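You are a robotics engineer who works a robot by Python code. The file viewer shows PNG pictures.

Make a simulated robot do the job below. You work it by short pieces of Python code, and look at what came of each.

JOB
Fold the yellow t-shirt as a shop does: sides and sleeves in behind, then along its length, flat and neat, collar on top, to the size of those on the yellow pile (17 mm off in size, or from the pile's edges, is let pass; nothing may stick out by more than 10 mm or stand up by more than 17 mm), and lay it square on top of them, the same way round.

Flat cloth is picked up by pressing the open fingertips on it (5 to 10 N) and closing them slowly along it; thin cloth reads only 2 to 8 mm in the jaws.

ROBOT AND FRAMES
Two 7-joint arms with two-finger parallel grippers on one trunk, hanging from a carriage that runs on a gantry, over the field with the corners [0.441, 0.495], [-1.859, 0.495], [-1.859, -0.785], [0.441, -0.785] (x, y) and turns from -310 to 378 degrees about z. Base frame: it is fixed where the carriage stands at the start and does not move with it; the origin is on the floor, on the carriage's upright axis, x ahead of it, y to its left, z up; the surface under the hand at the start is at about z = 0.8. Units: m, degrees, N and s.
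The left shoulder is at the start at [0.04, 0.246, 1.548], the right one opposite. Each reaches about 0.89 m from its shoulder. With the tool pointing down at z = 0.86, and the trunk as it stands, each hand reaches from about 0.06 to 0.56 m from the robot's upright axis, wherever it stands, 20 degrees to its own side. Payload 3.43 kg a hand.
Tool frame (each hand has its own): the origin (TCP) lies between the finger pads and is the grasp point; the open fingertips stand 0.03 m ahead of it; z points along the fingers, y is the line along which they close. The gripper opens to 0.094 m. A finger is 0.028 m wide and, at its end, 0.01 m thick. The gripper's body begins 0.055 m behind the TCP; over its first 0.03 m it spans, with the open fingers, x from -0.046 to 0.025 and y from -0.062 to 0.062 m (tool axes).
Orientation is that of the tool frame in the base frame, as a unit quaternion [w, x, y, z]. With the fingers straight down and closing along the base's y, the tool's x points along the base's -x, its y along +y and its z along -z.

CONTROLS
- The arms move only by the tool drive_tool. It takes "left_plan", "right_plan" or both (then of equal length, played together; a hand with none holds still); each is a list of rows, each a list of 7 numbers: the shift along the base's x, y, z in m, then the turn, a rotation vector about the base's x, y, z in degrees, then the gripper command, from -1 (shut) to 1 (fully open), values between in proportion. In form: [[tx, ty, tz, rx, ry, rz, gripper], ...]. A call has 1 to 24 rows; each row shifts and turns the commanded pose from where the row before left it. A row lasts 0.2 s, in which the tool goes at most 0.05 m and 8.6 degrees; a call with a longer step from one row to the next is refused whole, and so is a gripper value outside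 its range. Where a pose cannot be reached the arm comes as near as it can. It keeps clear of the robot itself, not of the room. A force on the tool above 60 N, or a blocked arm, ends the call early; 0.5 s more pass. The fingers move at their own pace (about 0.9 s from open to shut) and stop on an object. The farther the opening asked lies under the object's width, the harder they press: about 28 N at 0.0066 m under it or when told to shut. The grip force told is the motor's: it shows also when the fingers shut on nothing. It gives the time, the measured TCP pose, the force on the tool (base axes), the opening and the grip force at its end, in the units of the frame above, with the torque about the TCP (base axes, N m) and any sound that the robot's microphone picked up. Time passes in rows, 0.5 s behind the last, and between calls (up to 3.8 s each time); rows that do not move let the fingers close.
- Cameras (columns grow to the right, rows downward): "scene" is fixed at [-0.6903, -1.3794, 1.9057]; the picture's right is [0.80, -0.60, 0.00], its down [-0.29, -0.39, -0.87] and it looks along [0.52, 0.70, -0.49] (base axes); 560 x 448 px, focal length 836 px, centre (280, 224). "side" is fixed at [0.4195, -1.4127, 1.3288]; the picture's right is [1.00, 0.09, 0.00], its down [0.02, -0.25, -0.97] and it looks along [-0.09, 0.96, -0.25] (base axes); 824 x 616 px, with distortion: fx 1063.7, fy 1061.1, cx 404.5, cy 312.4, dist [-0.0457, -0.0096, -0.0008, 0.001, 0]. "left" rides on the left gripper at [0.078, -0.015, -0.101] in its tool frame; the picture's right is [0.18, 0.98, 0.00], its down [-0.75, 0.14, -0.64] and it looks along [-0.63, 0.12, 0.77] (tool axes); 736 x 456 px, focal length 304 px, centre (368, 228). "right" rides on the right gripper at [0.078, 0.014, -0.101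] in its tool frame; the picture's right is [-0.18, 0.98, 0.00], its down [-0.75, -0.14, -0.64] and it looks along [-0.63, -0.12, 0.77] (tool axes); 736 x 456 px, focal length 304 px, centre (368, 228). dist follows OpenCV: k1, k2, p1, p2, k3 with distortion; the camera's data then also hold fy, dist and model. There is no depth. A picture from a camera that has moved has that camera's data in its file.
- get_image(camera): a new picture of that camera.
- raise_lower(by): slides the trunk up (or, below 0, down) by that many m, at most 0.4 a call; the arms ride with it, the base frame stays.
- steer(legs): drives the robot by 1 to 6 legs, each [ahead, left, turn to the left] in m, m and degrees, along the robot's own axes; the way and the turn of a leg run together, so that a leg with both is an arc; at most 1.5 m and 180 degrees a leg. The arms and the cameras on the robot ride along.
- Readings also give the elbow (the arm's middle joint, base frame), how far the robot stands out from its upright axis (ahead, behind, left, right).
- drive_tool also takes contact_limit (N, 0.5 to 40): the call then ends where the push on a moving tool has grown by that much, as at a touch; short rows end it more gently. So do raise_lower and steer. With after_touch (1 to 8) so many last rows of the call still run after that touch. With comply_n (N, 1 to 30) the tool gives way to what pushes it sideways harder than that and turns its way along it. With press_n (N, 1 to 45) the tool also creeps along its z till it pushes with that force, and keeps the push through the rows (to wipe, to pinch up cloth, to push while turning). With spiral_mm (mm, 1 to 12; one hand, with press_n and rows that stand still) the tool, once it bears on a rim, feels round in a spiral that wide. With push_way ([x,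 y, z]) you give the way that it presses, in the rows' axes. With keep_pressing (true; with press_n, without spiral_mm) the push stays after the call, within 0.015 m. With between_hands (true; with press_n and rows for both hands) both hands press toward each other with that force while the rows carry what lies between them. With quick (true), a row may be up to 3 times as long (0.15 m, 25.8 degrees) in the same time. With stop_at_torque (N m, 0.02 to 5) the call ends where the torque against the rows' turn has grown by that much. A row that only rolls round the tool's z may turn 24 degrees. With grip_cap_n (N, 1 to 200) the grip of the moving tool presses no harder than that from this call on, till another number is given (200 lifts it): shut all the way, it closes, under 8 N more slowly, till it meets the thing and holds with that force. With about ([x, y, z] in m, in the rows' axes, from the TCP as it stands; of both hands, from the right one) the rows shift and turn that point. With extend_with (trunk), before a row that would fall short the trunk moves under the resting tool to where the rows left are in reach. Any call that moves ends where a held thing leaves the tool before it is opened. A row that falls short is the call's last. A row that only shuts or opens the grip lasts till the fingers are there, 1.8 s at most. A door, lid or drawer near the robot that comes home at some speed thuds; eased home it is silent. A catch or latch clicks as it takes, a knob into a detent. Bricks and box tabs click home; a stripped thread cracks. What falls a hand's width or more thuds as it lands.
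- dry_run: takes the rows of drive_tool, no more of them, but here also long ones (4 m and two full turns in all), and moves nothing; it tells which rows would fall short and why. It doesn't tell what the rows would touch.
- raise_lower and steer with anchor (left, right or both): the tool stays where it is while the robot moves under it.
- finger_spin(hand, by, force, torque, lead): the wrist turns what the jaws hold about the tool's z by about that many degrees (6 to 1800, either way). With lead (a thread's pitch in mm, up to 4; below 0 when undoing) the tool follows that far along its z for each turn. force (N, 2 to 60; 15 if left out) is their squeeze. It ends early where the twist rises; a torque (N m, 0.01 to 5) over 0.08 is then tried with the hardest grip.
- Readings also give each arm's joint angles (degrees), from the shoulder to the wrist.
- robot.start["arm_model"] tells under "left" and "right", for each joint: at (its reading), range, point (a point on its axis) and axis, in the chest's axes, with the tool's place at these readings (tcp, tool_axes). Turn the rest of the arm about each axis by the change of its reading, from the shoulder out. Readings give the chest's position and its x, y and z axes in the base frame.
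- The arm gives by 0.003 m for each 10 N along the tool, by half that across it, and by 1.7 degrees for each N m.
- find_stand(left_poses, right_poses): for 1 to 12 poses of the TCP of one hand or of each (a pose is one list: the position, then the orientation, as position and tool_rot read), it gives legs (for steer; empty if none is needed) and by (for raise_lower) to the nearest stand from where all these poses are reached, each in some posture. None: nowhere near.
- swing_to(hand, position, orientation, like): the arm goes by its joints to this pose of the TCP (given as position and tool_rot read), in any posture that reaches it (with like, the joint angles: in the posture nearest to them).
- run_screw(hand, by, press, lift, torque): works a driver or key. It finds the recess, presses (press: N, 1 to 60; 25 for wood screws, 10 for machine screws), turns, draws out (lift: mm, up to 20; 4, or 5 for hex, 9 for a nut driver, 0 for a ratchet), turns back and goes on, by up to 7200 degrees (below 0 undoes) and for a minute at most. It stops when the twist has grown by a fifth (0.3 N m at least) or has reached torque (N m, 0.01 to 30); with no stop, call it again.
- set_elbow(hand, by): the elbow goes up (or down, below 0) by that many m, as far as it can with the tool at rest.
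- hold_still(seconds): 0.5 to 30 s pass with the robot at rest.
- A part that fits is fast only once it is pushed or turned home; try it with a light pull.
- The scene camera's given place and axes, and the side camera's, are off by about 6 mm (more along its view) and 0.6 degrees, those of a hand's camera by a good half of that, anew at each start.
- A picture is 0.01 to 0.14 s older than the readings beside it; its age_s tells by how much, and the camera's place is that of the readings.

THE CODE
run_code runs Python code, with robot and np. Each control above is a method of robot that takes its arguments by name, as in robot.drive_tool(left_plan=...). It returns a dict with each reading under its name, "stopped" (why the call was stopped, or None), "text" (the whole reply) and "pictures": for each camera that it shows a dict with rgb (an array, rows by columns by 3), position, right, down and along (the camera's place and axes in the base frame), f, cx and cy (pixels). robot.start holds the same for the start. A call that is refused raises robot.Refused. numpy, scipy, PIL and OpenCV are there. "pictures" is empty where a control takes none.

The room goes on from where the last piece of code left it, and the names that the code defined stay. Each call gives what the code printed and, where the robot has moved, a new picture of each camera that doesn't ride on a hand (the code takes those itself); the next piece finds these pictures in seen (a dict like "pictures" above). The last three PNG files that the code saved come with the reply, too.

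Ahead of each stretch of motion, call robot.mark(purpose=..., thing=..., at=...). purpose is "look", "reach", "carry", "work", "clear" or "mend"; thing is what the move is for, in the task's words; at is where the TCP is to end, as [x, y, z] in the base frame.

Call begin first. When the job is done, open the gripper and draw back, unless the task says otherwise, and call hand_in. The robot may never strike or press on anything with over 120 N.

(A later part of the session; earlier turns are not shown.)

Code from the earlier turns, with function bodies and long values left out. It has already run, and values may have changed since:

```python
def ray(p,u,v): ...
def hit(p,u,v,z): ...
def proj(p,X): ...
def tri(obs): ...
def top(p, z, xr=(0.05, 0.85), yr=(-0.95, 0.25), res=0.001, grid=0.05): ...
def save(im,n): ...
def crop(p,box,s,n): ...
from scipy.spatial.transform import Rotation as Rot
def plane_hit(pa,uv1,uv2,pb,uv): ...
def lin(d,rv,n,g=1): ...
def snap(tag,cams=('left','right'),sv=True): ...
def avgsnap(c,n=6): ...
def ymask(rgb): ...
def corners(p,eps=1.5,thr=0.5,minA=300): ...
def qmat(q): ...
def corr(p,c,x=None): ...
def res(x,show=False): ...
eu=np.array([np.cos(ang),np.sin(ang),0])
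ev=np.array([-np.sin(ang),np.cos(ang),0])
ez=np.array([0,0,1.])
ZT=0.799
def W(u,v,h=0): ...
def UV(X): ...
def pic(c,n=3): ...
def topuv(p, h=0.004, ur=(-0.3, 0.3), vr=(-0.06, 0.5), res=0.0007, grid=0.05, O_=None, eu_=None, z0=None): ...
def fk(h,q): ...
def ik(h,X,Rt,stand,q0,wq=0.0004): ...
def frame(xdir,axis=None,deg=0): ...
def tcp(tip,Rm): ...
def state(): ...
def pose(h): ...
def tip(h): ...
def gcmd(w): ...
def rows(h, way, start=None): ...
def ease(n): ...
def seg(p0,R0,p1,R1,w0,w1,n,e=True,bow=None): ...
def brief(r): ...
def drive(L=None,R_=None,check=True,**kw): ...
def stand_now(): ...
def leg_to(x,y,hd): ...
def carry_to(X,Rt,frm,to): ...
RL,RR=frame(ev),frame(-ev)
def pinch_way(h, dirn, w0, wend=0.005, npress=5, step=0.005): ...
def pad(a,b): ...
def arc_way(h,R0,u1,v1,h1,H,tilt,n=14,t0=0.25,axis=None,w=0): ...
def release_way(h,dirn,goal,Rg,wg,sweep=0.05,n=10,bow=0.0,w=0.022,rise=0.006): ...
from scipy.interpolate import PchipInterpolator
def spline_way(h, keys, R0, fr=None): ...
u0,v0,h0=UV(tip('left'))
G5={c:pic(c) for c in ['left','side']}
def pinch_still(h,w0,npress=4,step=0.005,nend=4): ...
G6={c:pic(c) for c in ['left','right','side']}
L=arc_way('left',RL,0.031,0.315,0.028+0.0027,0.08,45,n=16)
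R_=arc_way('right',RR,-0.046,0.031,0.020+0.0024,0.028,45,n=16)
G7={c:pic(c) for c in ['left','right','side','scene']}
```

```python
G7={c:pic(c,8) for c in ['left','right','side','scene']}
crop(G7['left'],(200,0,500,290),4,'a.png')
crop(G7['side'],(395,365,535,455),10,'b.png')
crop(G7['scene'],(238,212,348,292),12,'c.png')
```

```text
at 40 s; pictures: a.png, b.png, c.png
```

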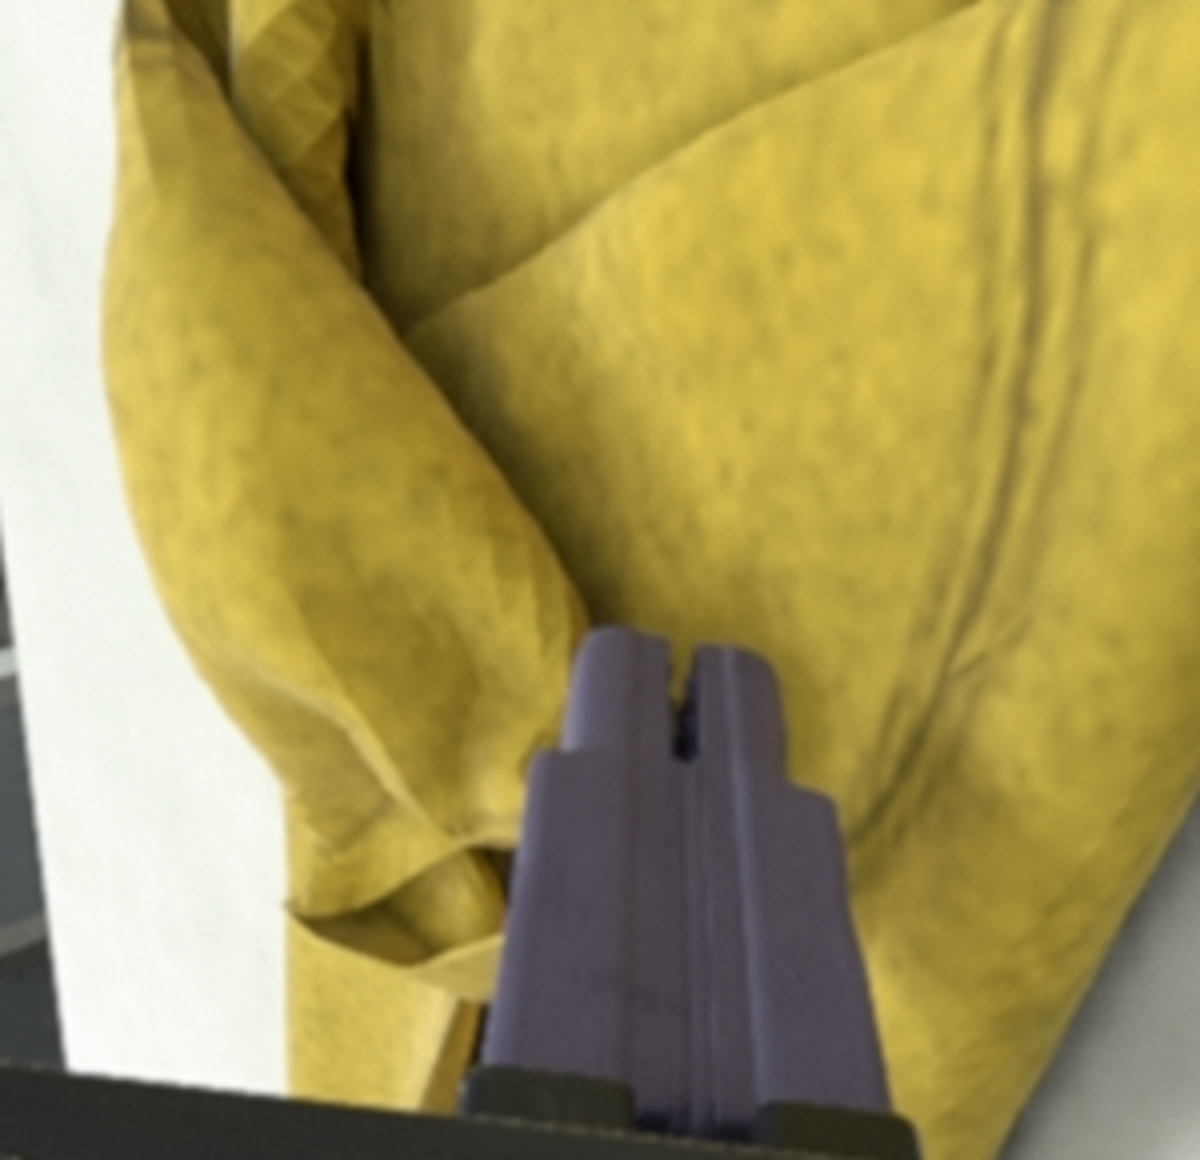

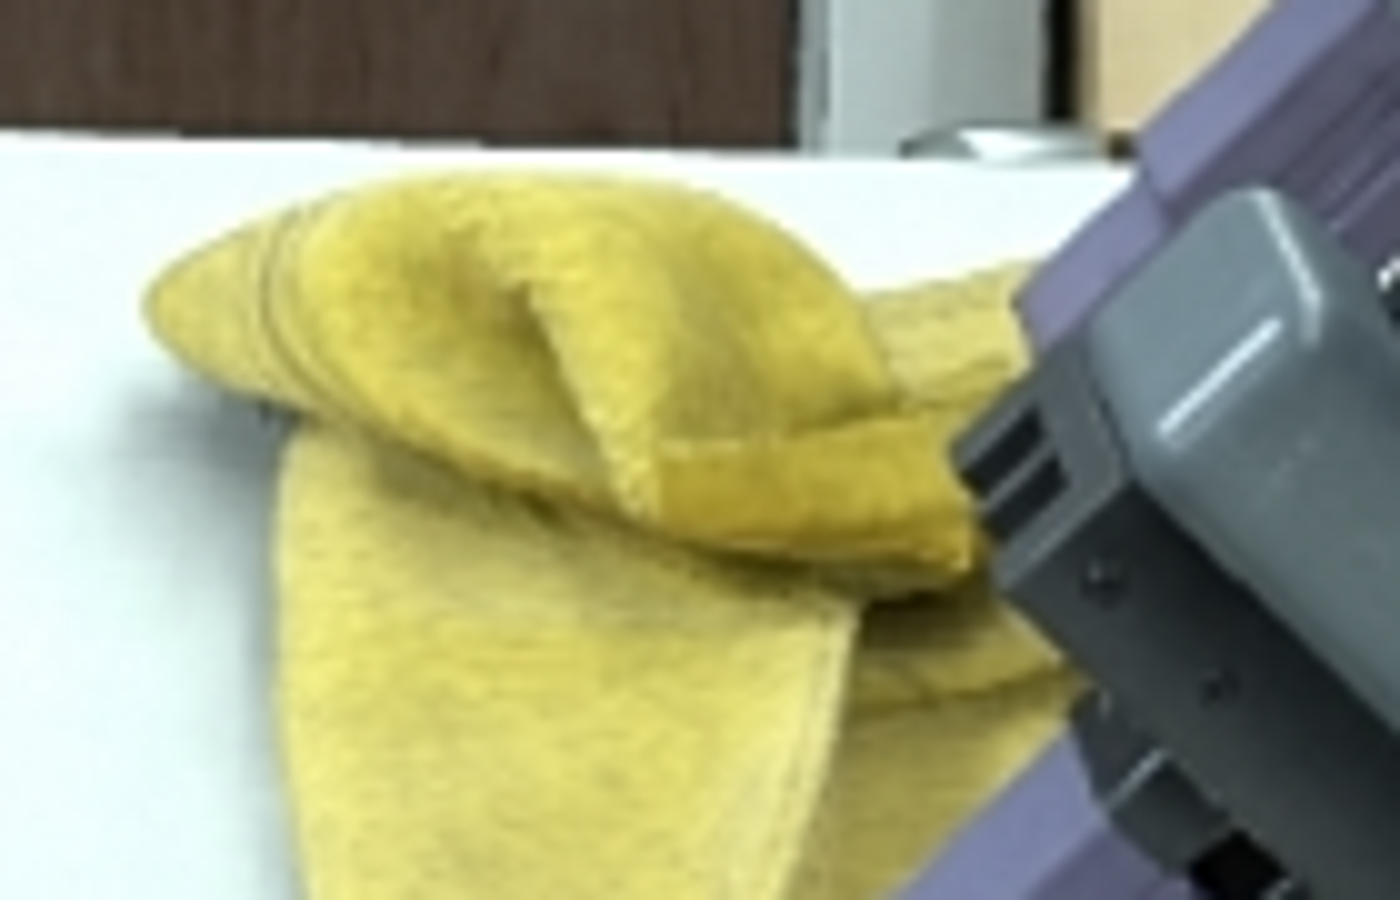

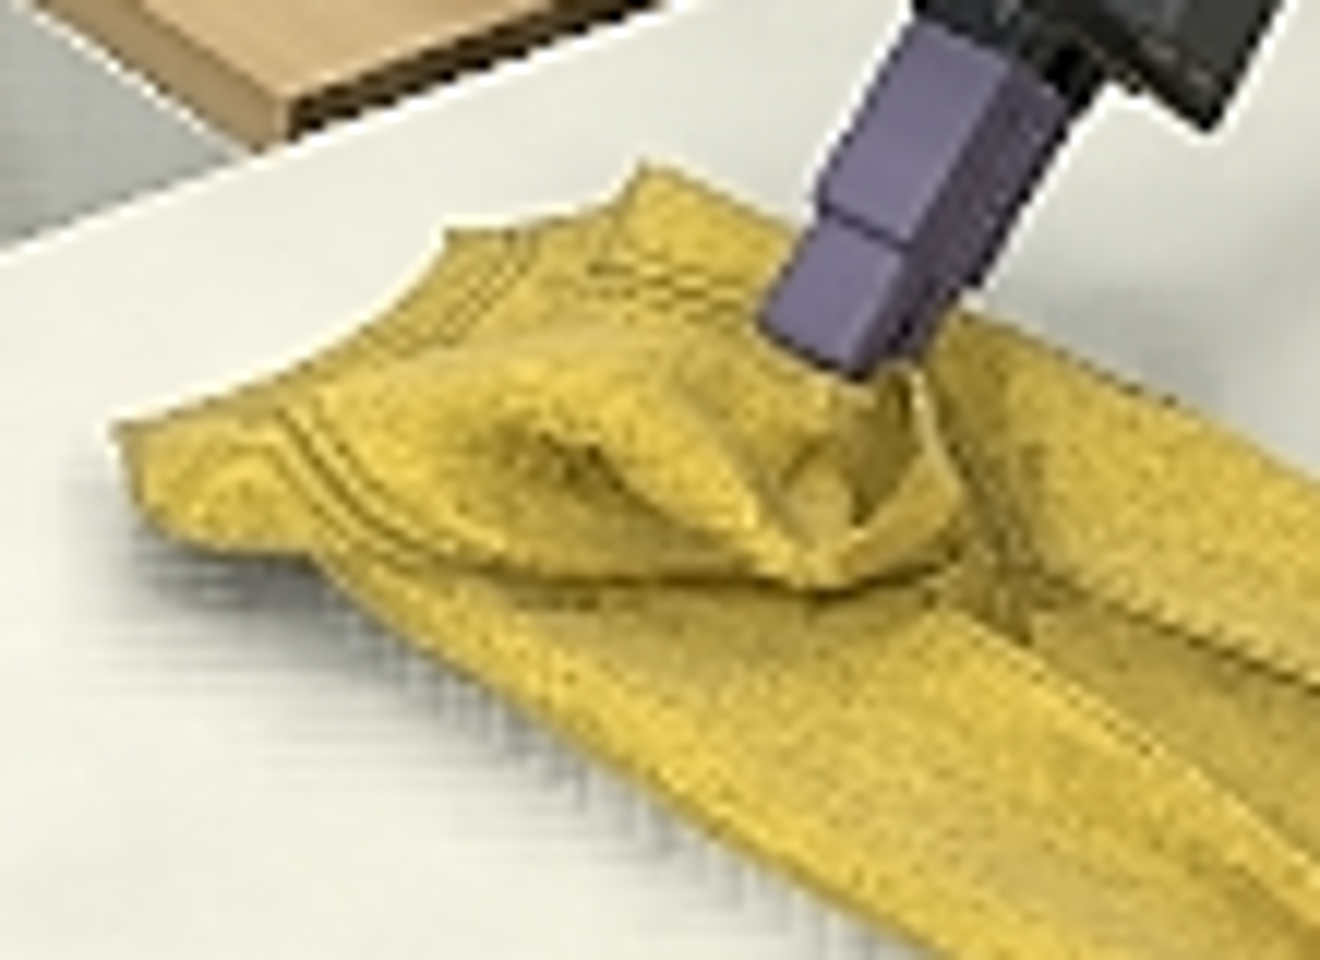

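```python
for n,o in {'cuff peak':[(G7['left'],271.5,226),(G7['side'],459.3,416),(G7['scene'],305,260.3)],
 'cuff corner2':[(G7['side'],491.3,421),(G7['scene'],317.8,252.8)],
 'cuff corner2b':[(G7['left'],302,241),(G7['scene'],317.8,252.8)],
 'armpit':[(G7['side'],480.3,425),(G7['scene'],315.5,262)],
 'shoulder seam':[(G7['left'],233,9),(G7['scene'],262,246)],
 'bulge':[(G7['side'],409,395.5),(G7['scene'],252,256)],
 'dent':[(G7['side'],447,393.5),(G7['scene'],284,248.5)],
 'fold notch':[(G7['side'],424,407),(G7['scene'],264,258)],
 'hem nearfold':[(G7['side'],442,519),(G7['right'],388,83)],
 }.items():
    X,e=tri(o); print(n,UV(X),e)
for px in [(247,247.7),(275,231),(291.5,225.3)]: print(UV(hit(G7['scene'],*px,ZT+0.006)),UV(hit(G7['scene'],*px,ZT+0.016)))
crop(G7['right'],(280,60,460,200),5,'c.png')
```

```text
cuff peak [-0.036   0.2472  0.0367] [array([ 2.1, -4.6]), array([-2.2, -1.4]), array([ 2.2, -0.4])]
cuff corner2 [0.0135 0.2591 0.0256] [array([ 1.3, -2.4]), array([-0.2,  1.5])]
cuff corner2b [0.0009 0.252  0.038 ] [array([1.8, 5.5]), array([-1.5,  0.2])]
armpit [-0.0054  0.2478  0.0192] [array([-0.7,  1.3]), array([ 0.1, -0.8])]
shoulder seam [-0.0688  0.3686  0.0371] [array([-1.5, -2.1]), array([0.3, 0.2])]
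bulge [-0.094   0.379   0.0175] [array([-0.6,  1.1]), array([ 0.1, -0.7])]
dent [-0.0434  0.3183  0.0418] [array([-0.1,  0.3]), array([ 0. , -0.2])]
fold notch [-0.0724  0.3595  0.0083] [array([ 0.1, -0.2]), array([-0. ,  0.1])]
hem nearfold [-0.079  -0.0072  0.0095] [array([-1.3, -1.8]), array([-4.6, -1.3])]
[-0.0661  0.4283  0.006 ] [-0.077   0.4161  0.016 ]
[0.0424 0.4381 0.006 ] [0.0305 0.4258 0.016 ]
[0.0941 0.4286 0.006 ] [0.0817 0.4163 0.016 ]
at 40 s; pictures: c.png
```

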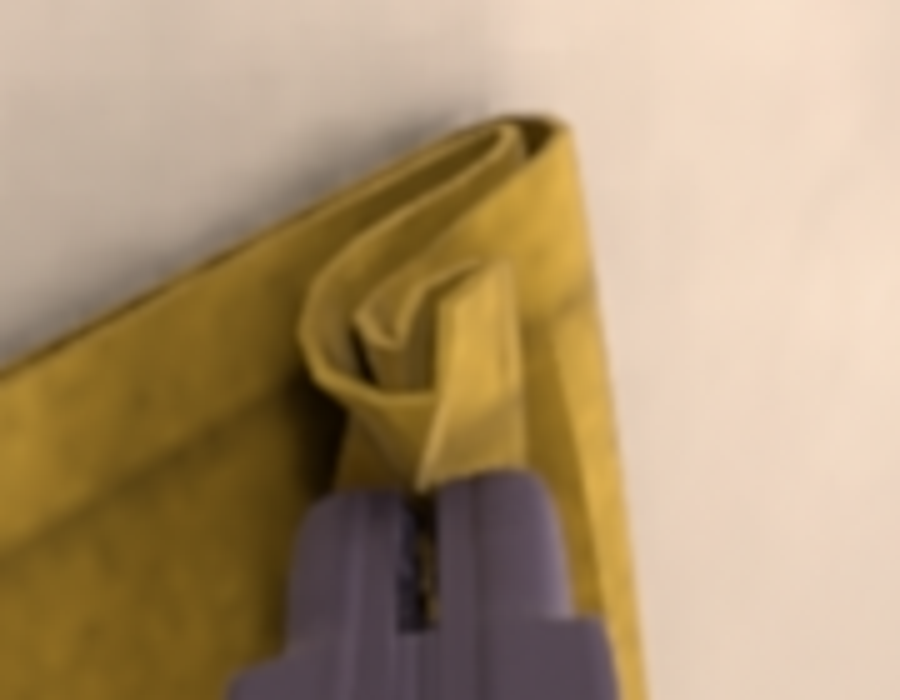

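```python
p,Rm=pose('left')
L=seg(p,Rm,p+0.024*eu+0.004*ev-0.002*ez,Rm,0,0,5)
robot.mark(purpose="mend",thing="yellow t-shirt: draw the near sleeve flat",at=list(map(float,L[-1][0])))
drive(L,None)
G8={c:pic(c,5) for c in ['left','side','scene']}
crop(G8['left'],(150,0,600,290),3,'a.png')
crop(G8['side'],(395,365,535,455),10,'b.png')
crop(G8['scene'],(238,212,348,292),12,'c.png')
```

```text
t 41.3 stopped None
  left tip uvh [0.0553 0.3194 0.0255] tcp [0.481, 0.0207, 0.8459] F [0.0, -1.0, -0.6] open 0.0018 grip 28.1 q [14.0, -7.5, -3.0, 35.2, -22.0, -94.3, -60.6]
  right tip uvh [-0.0463  0.0297  0.0202] tcp [0.4185, -0.2798, 0.8405] F [-0.9, 2.3, 0.1] open 0.0021 grip 28.4 q [-3.0, -4.1, 4.3, 53.3, -48.9, -97.7, -41.7]
  stand [0.231, -0.1403, 7.5] [0.2359, -0.1354, 1.5485]
  > left joints allow a turn about the tool's z of: [130.0, -80.0]
at 42 s; pictures: scene, side, a.png, b.png, c.png
```

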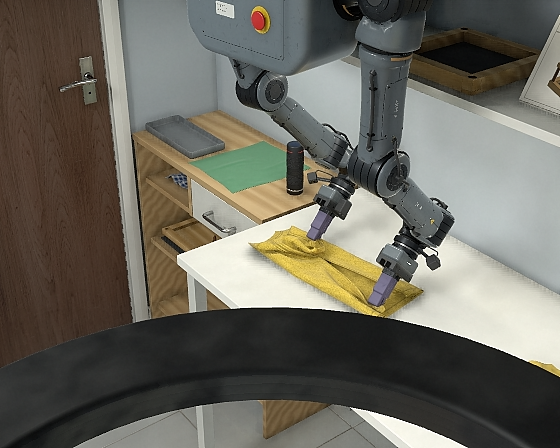

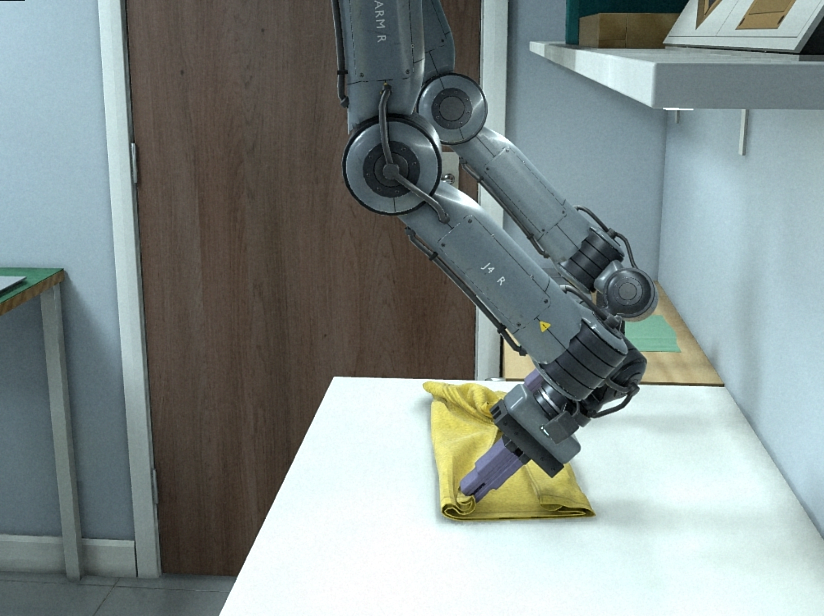

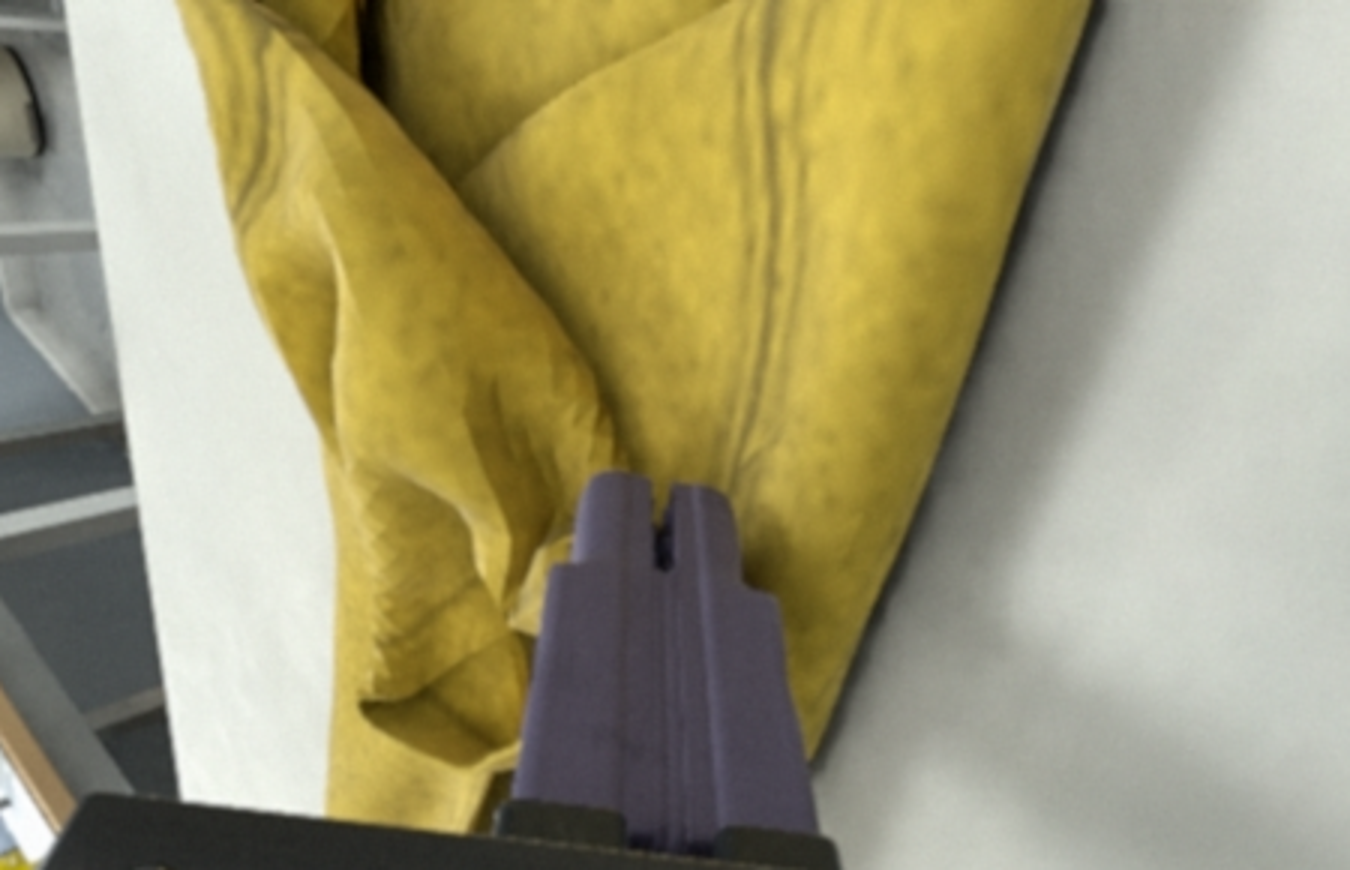

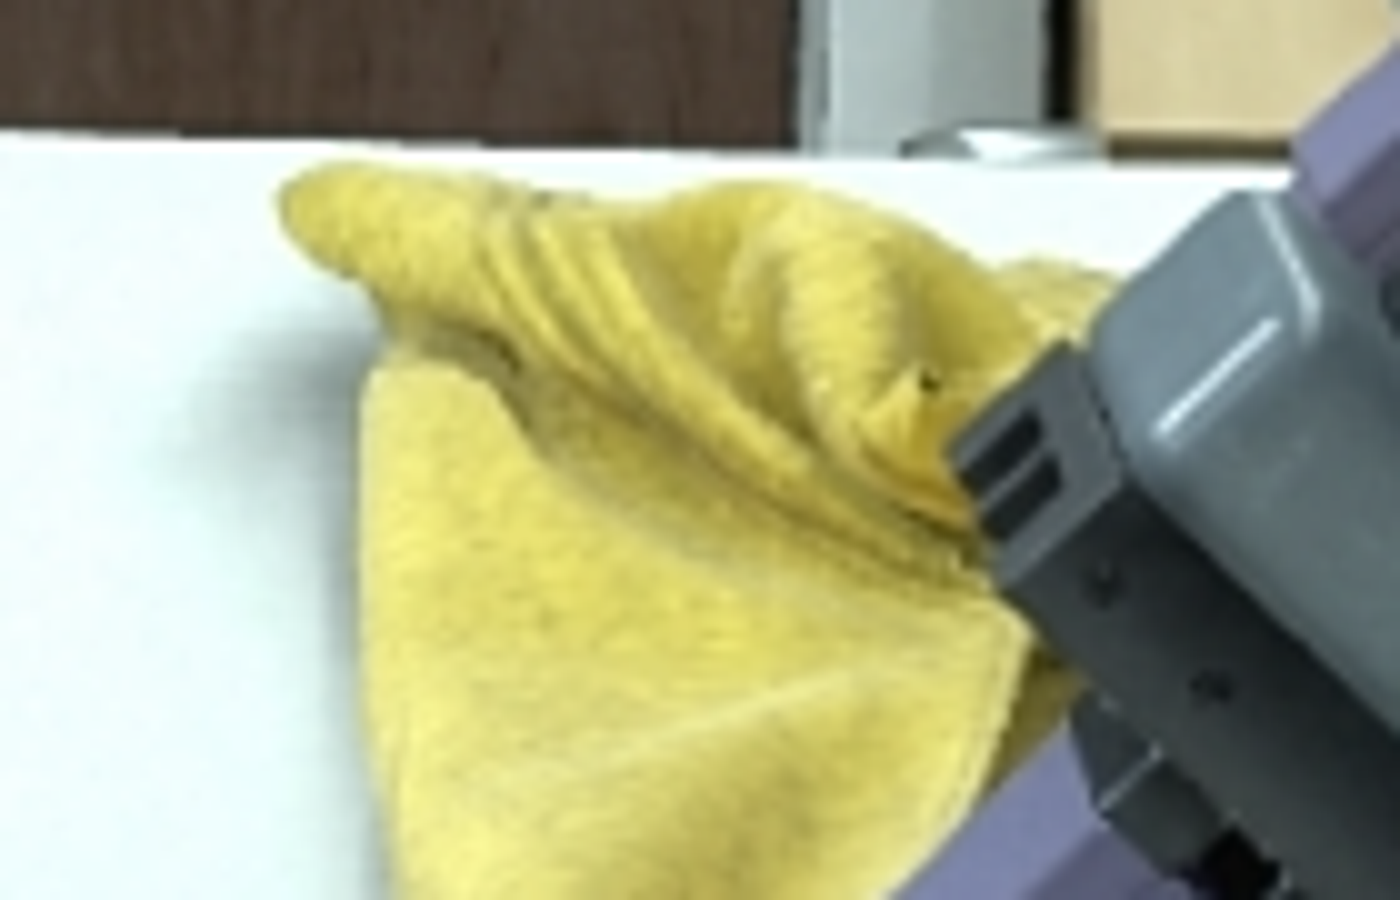

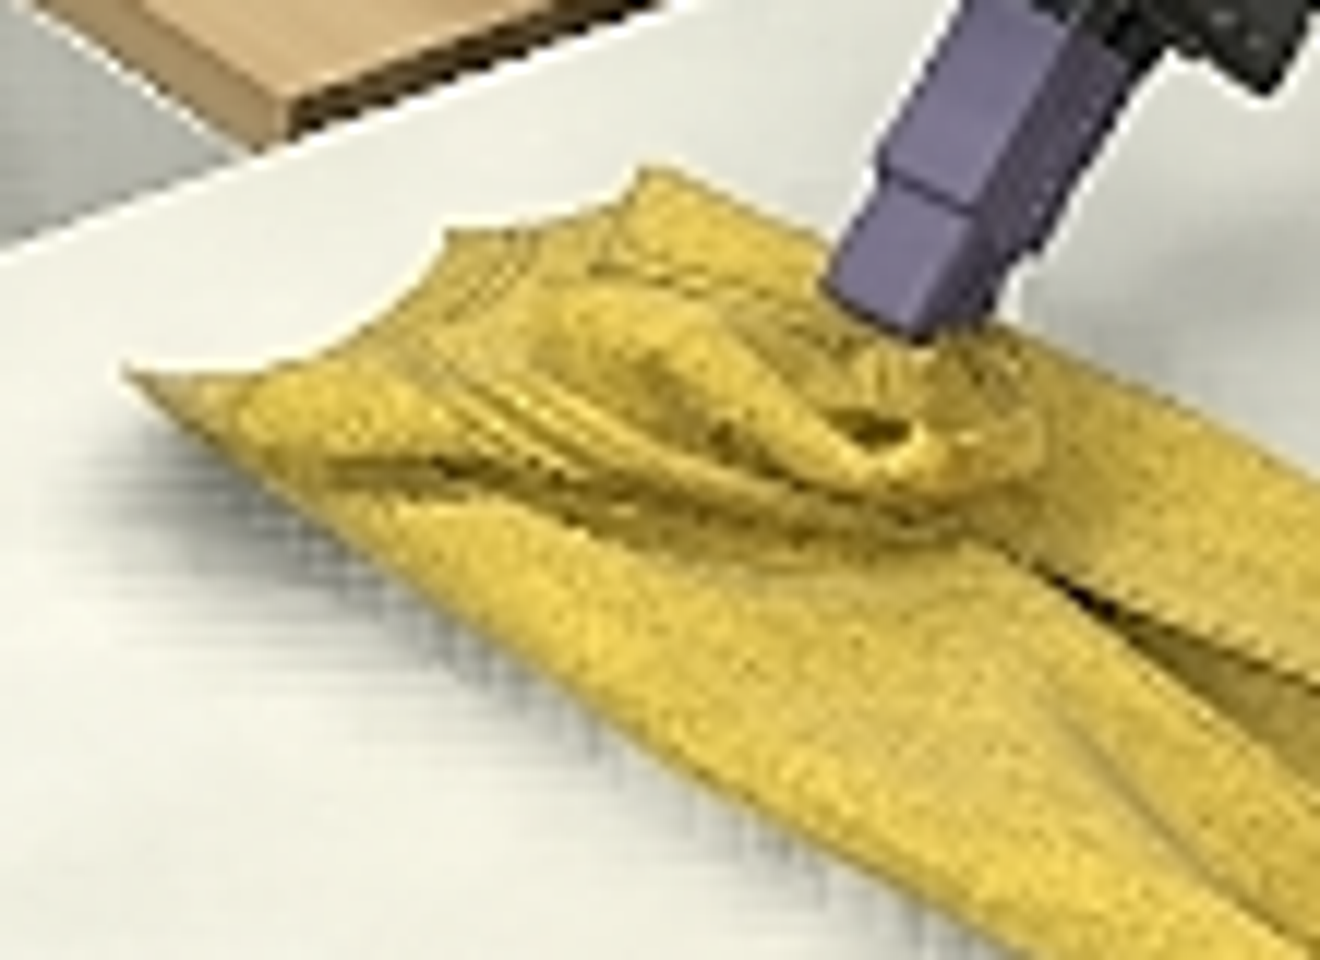

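```python
def arc2(h,R0,t0,t1,u1,v1,h1,H,n=16,k0=0.0,k1=0.8,w=0):
    u0,v0,h0=UV(tip(h)); way=[]
    for s in ease(n):
        a=np.pi*s; c=(1-np.cos(a))/2
        X=W(u0+(u1-u0)*c,v0+(v1-v0)*c,h0+(h1-h0)*c+H*np.sin(a))
        k=np.clip((s-k0)/(k1-k0),0,1); k=0.6*k+0.4*(1-np.cos(np.pi*k))/2
        Rm=Rot.from_rotvec(ev*np.radians(t0+(t1-t0)*k)).as_matrix()@R0
        way.append((tcp(X,Rm),Rm,w))
    return way
L=arc2('left',RL,45,-10,-0.222,0.313,0.013,0.09,n=16,k1=0.9)
R_=arc2('right',RR,45,0,-0.138,0.029,0.009,0.03,n=16,k1=0.9)
robot.mark(purpose="mend",thing="yellow t-shirt: open the near side again",at=list(map(float,L[-1][0])))
drive(L,R_)
G9={c:pic(c,4) for c in ['left','right','side','scene']}
save(np.vstack([G9['left']['rgb'],G9['right']['rgb']]),'a.png')
crop(G9['side'],(270,340,670,560),4,'b.png')
save(np.hstack([topuv(G9['side'],0.006,(-0.29,0.15)),topuv(G9['scene'],0.006,(-0.29,0.15))]),'c.png')
```

```text
t 45.3 stopped None
  left tip uvh [-0.2227  0.3135  0.0136] tcp [0.1805, -0.0249, 0.8422] F [0.0, -2.7, 0.6] open 0.0018 grip 28.0 q [-17.5, 29.0, -90.6, 85.1, 42.7, -47.7, -34.1]
  right tip uvh [-0.1383  0.0292  0.0094] tcp [0.3064, -0.2951, 0.8384] F [2.4, 1.4, 1.0] open 0.0021 grip 28.1 q [-22.9, 34.3, -58.9, 93.5, 6.1, -53.1, -30.1]
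  stand [0.231, -0.1403, 7.5] [0.2358, -0.1354, 1.5477]
  > left joints allow a turn about the tool's z of: [220.0, -240.0]
  > right joints allow a turn about the tool's z of: [150.0, -230.0]
at 46 s; pictures: scene, side, a.png, b.png, c.png
```

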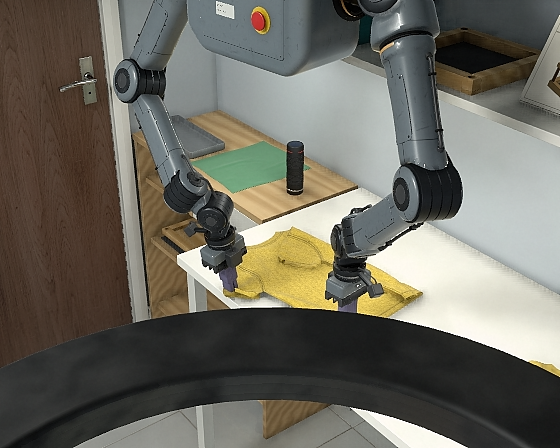

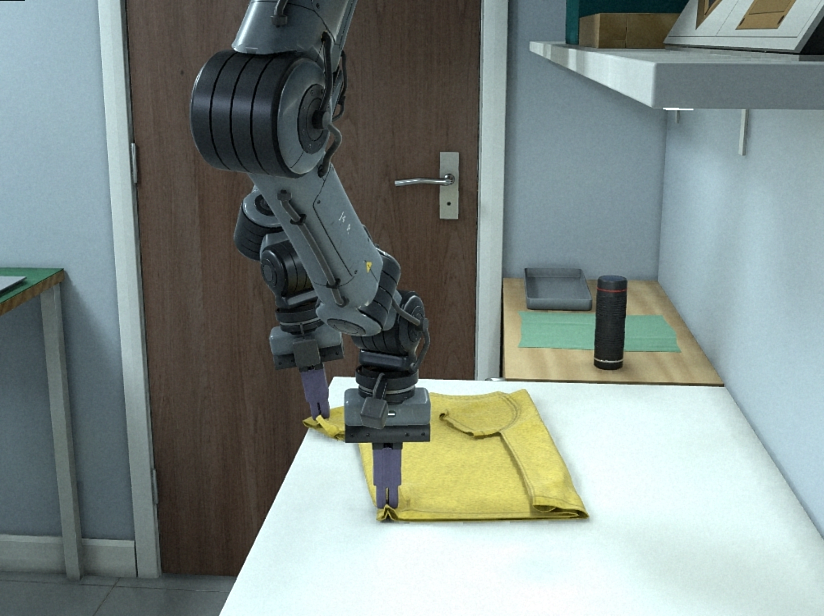

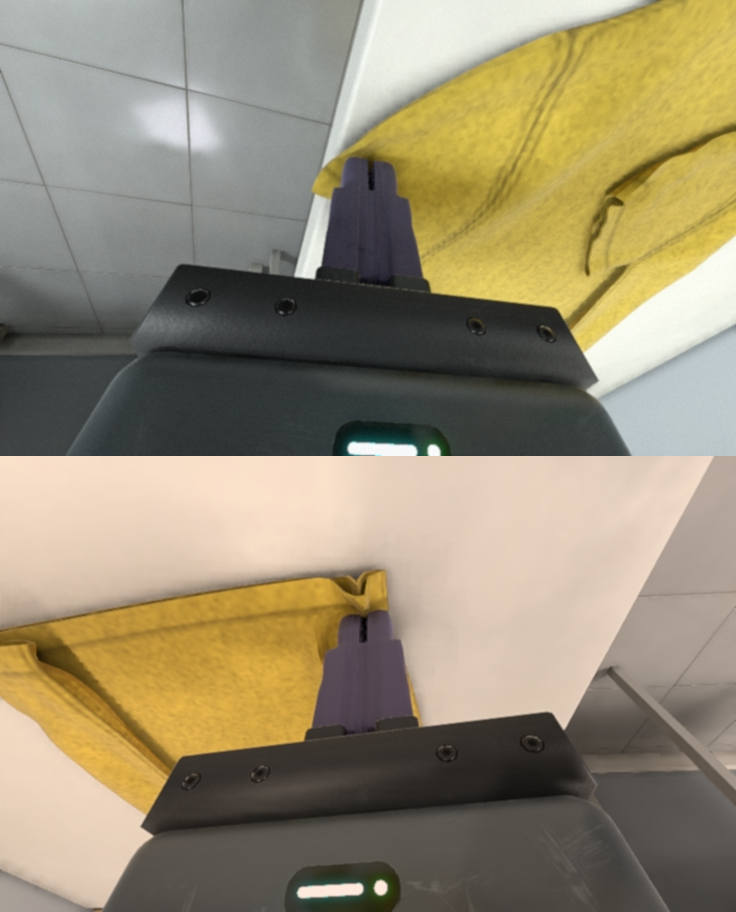

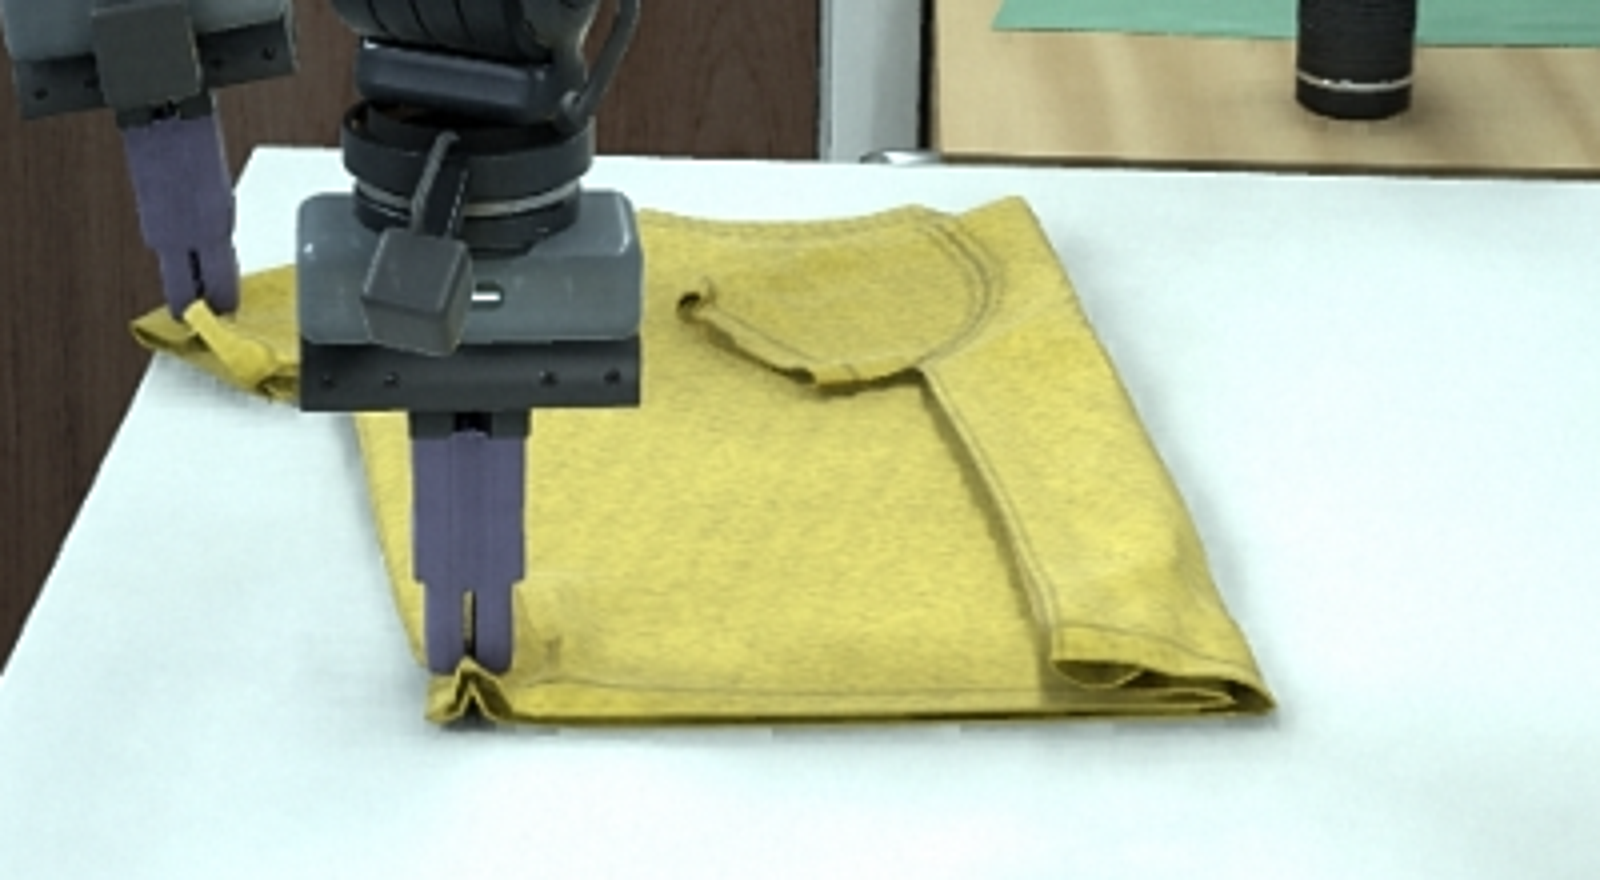

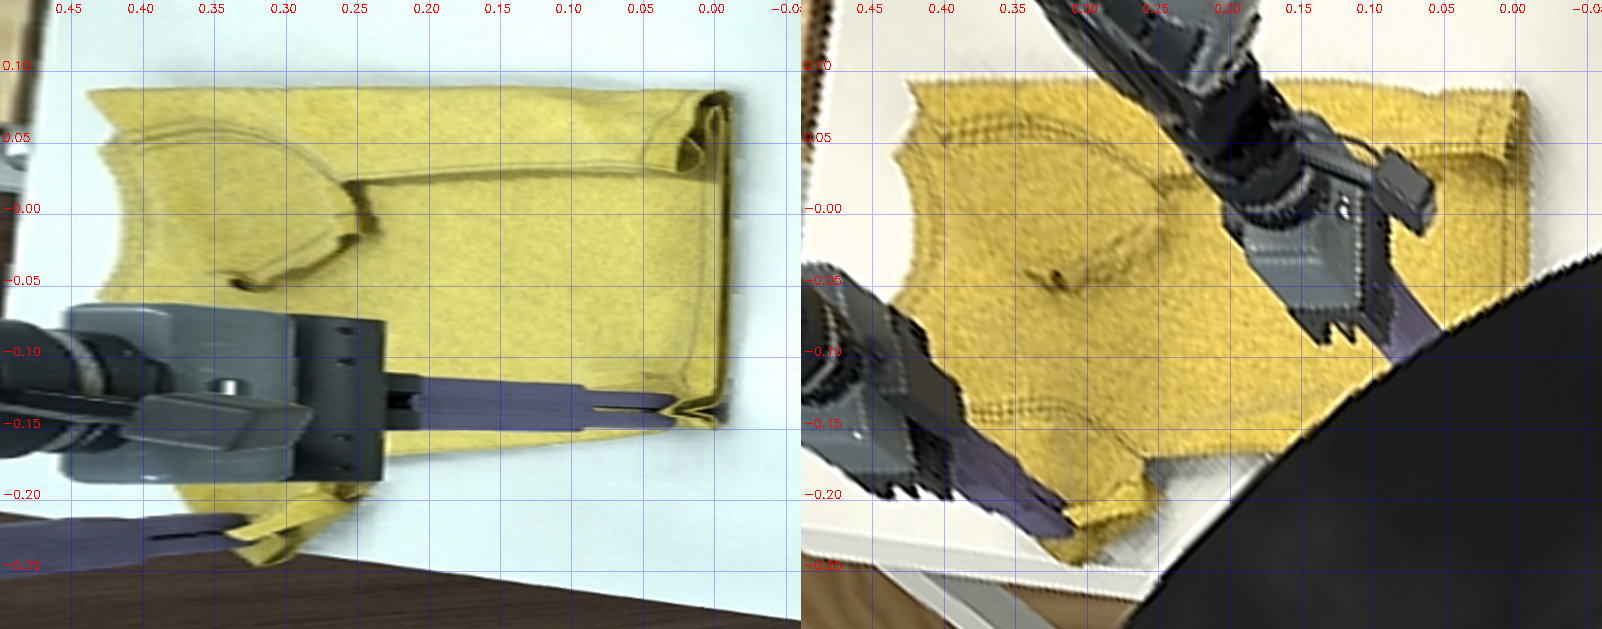

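```python
u0,v0,h0=UV(tip('left'))
L=spline_way('left',[(0,u0,v0,h0,-10,0),(1,u0,v0,h0+0.001,-10,0.014),(2,u0,v0,h0+0.003,-10,0.022),(3,u0-0.001,v0,h0+0.009,-12,0.026),(5,-0.24,0.318,0.045,-24,0.045),(9,-0.275,0.325,0.042,-45,0.075)],RL)
robot.mark(purpose="mend",thing="yellow t-shirt: tip of the near sleeve",at=list(map(float,L[-1][0])))
drive(L,None)
H1={c:pic(c,4) for c in ['left','side','scene']}
save(H1['left']['rgb'],'a.png')
crop(H1['side'],(250,370,390,460),10,'b.png')
crop(H1['scene'],(190,235,300,315),12,'c.png')
```

```text
t 47.9 stopped None
  left tip uvh [-0.2749  0.3245  0.0418] tcp [0.1109, -0.023, 0.8619] F [-0.4, -0.6, -1.1] open 0.0747 grip 0.1 q [-34.9, 4.3, -88.0, 32.8, 80.2, -2.7, -28.1]
  right tip uvh [-0.1384  0.0294  0.0093] tcp [0.3063, -0.2949, 0.8383] F [3.3, 0.6, 0.4] open 0.0021 grip 27.9 q [-23.0, 34.3, -58.8, 93.5, 6.1, -53.1, -30.1]
  stand [0.231, -0.1402, 7.5] [0.2358, -0.1354, 1.5474]
  > left joints allow a turn about the tool's z of: [150.0, -270.0]
at 48 s; pictures: scene, side, a.png, b.png, c.png
```

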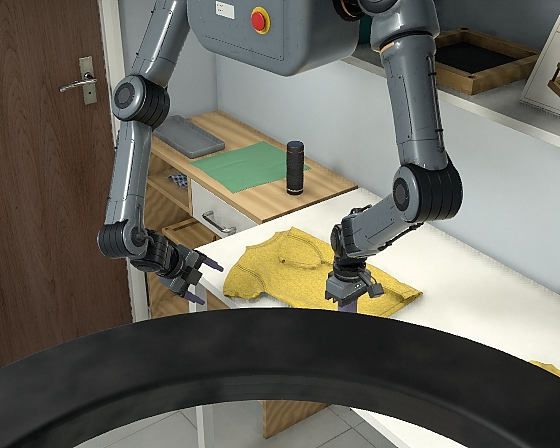

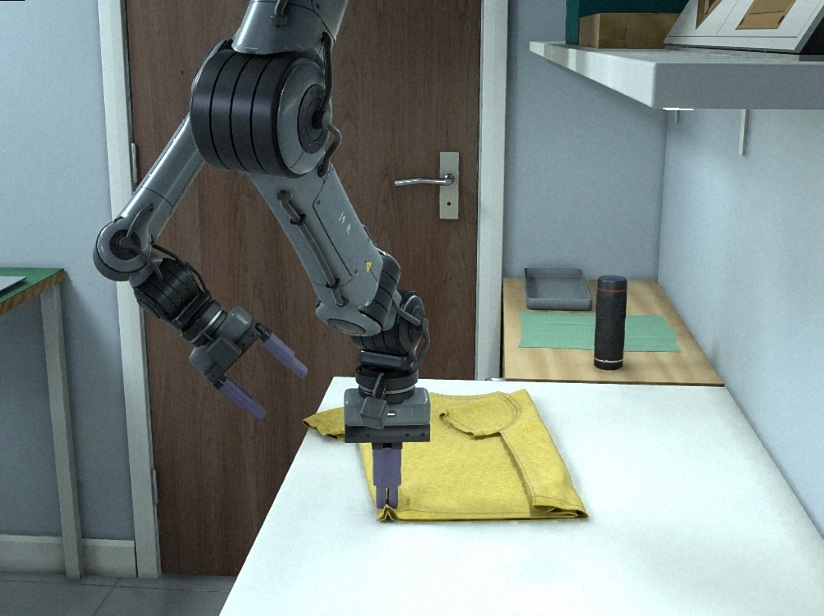

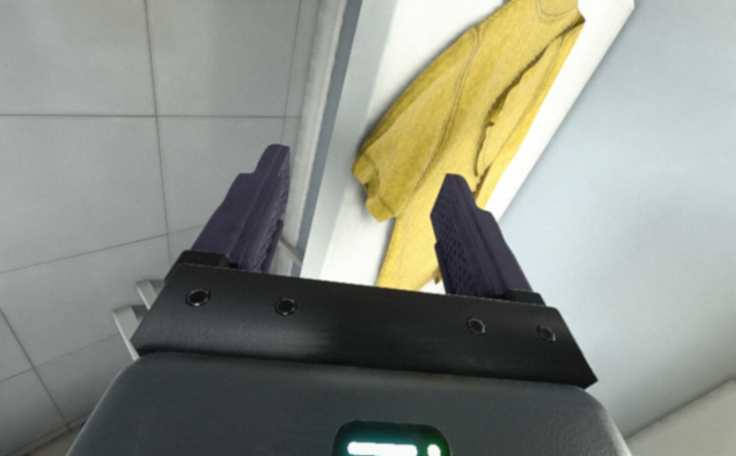

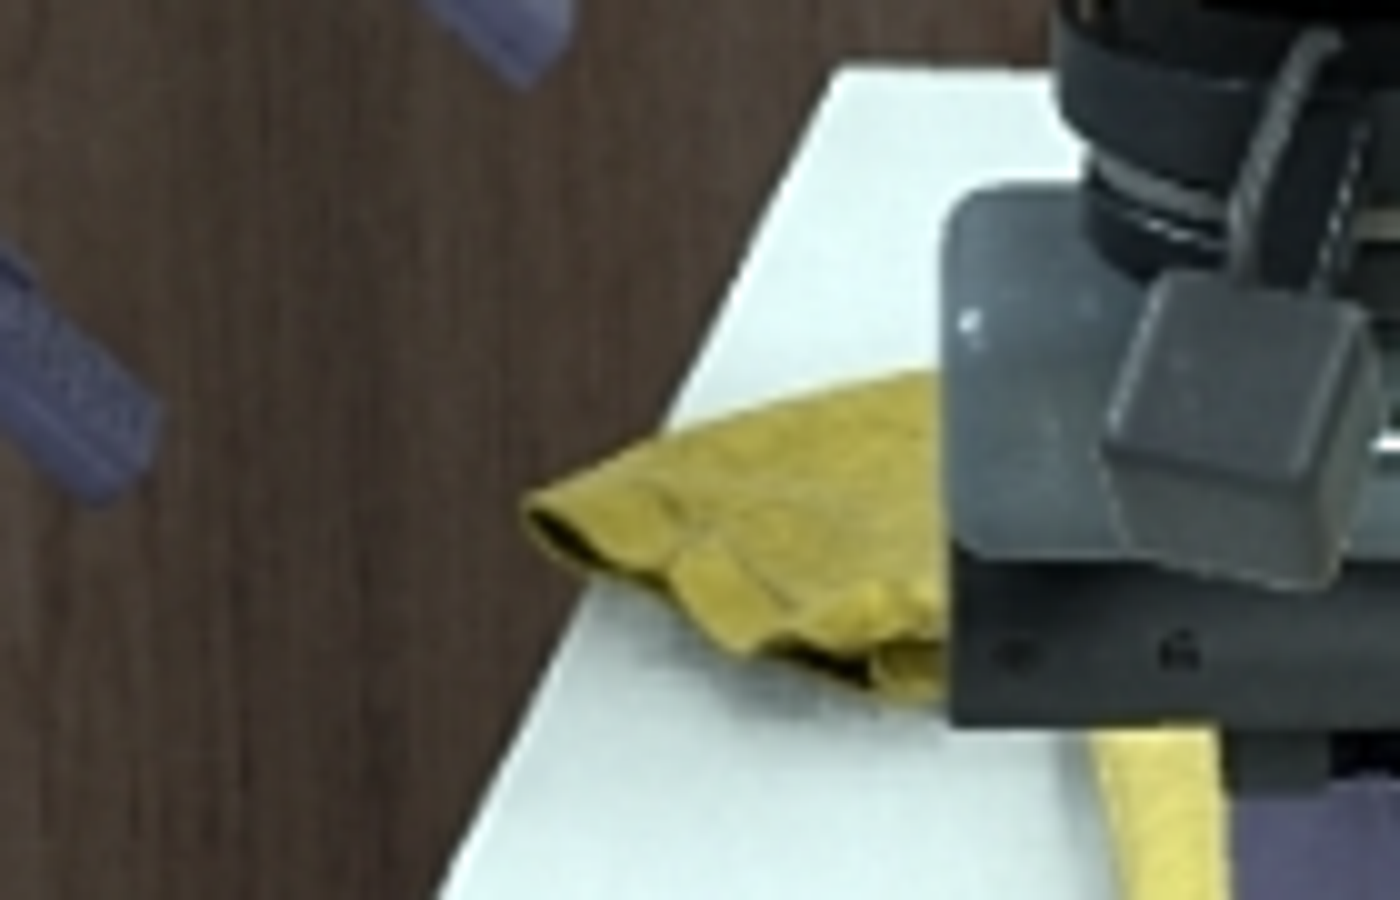

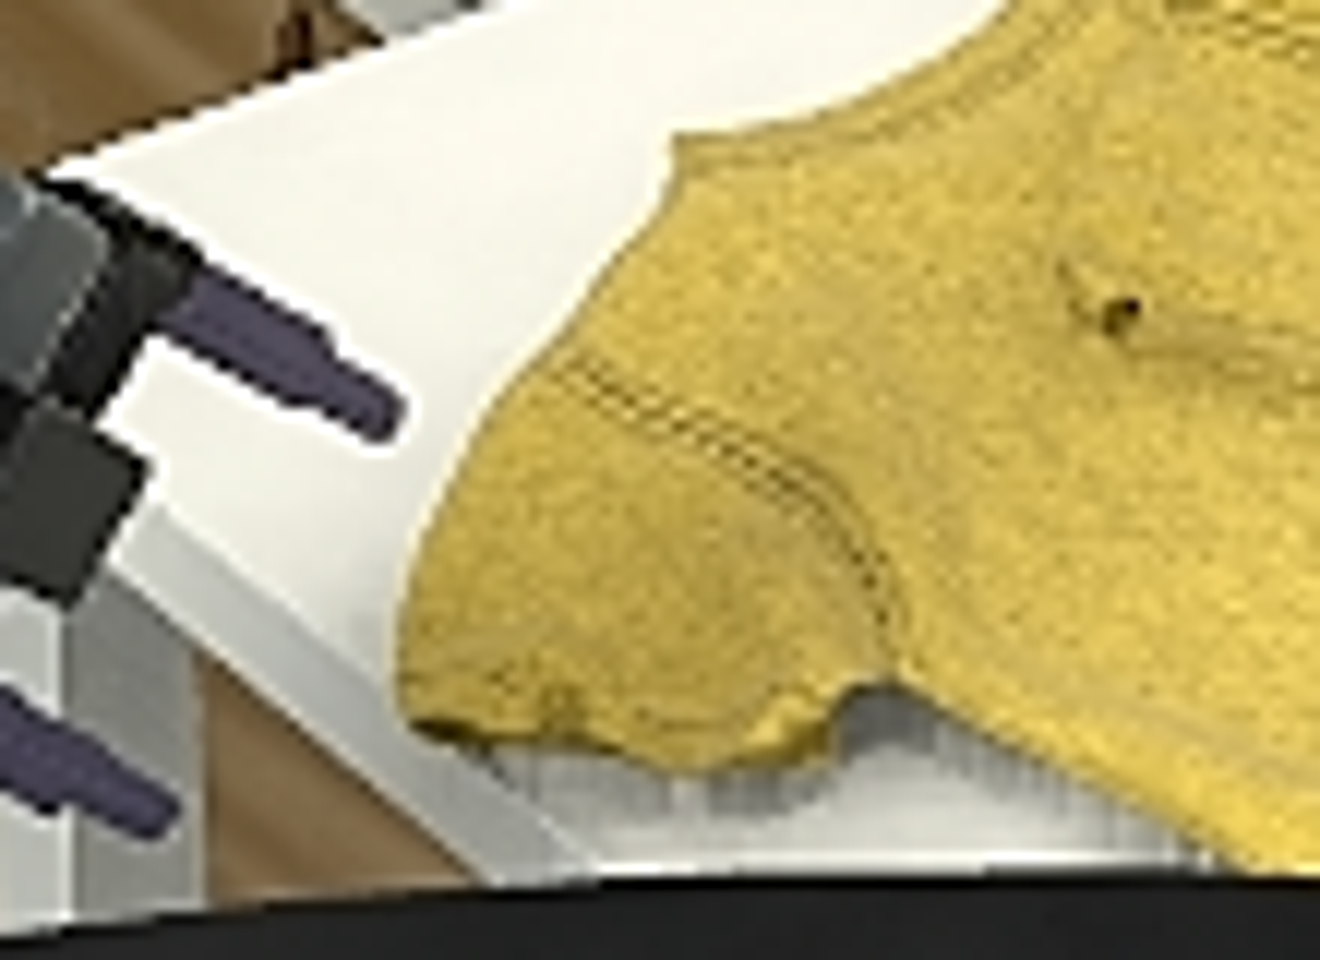

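```python
im=H1['left']['rgb']
crop(H1['left'],(290,60,450,290),5,'a.png')
X,e=tri([(H1['left'],353,169),(H1['side'],302,420.5),(H1['scene'],223.3,294.5)]); print('tip',UV(X),X,e)
for px in [(332.8,376.3),(308.5,428),(293.7,459.5),(220,615)]:
    X=hit(H1['side'],*px,0.8); print('edge side',X,UV(X))
g=im.astype(float).mean(-1)
for row in [20,60,100,230,270]:
    prof=g[row,300:380]; d=np.diff(prof); i=np.argsort(-d)[:3]; print(row,[(300+k+0.5,round(d[k])) for k in i], hit(H1['left'],300+i[0]+0.5,row,0.8))
save(topuv(H1['left'],0.004,(-0.28,-0.1),(0.2,0.42),0.0003,grid=0.02),'b.png')
```

```text
tip [-0.2481  0.3087  0.01  ] [ 0.1608 -0.0325  0.809 ] [array([ 1.3, -2. ]), array([-1.5, -0. ]), array([0.7, 0. ])]
edge side [0.1726 0.1941 0.8   ] [-0.2066  0.5317  0.001 ]
edge side [ 0.1727 -0.0375  0.8   ] [-0.237   0.3022  0.001 ]
edge side [ 0.1727 -0.1511  0.8   ] [-0.2519  0.1896  0.001 ]
edge side [ 0.1721 -0.5327  0.8   ] [-0.3026 -0.1887  0.001 ]
20 [(np.float64(357.5), 36), (np.float64(358.5), 21), (np.float64(356.5), 19)] [0.1441 0.0424 0.8   ]
60 [(np.float64(348.5), 30), (np.float64(349.5), 18), (np.float64(347.5), 17)] [0.1441 0.025  0.8   ]
100 [(np.float64(339.5), 26), (np.float64(338.5), 17), (np.float64(340.5), 14)] [0.1441 0.0052 0.8   ]
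230 [(np.float64(309.5), 36), (np.float64(310.5), 28), (np.float64(308.5), 17)] [ 0.1432 -0.0837  0.8   ]
270 [(np.float64(300.5), 51), (np.float64(301.5), 32), (np.float64(302.5), 11)] [ 0.143  -0.1226  0.8   ]
at 48 s; pictures: a.png, b.png
```

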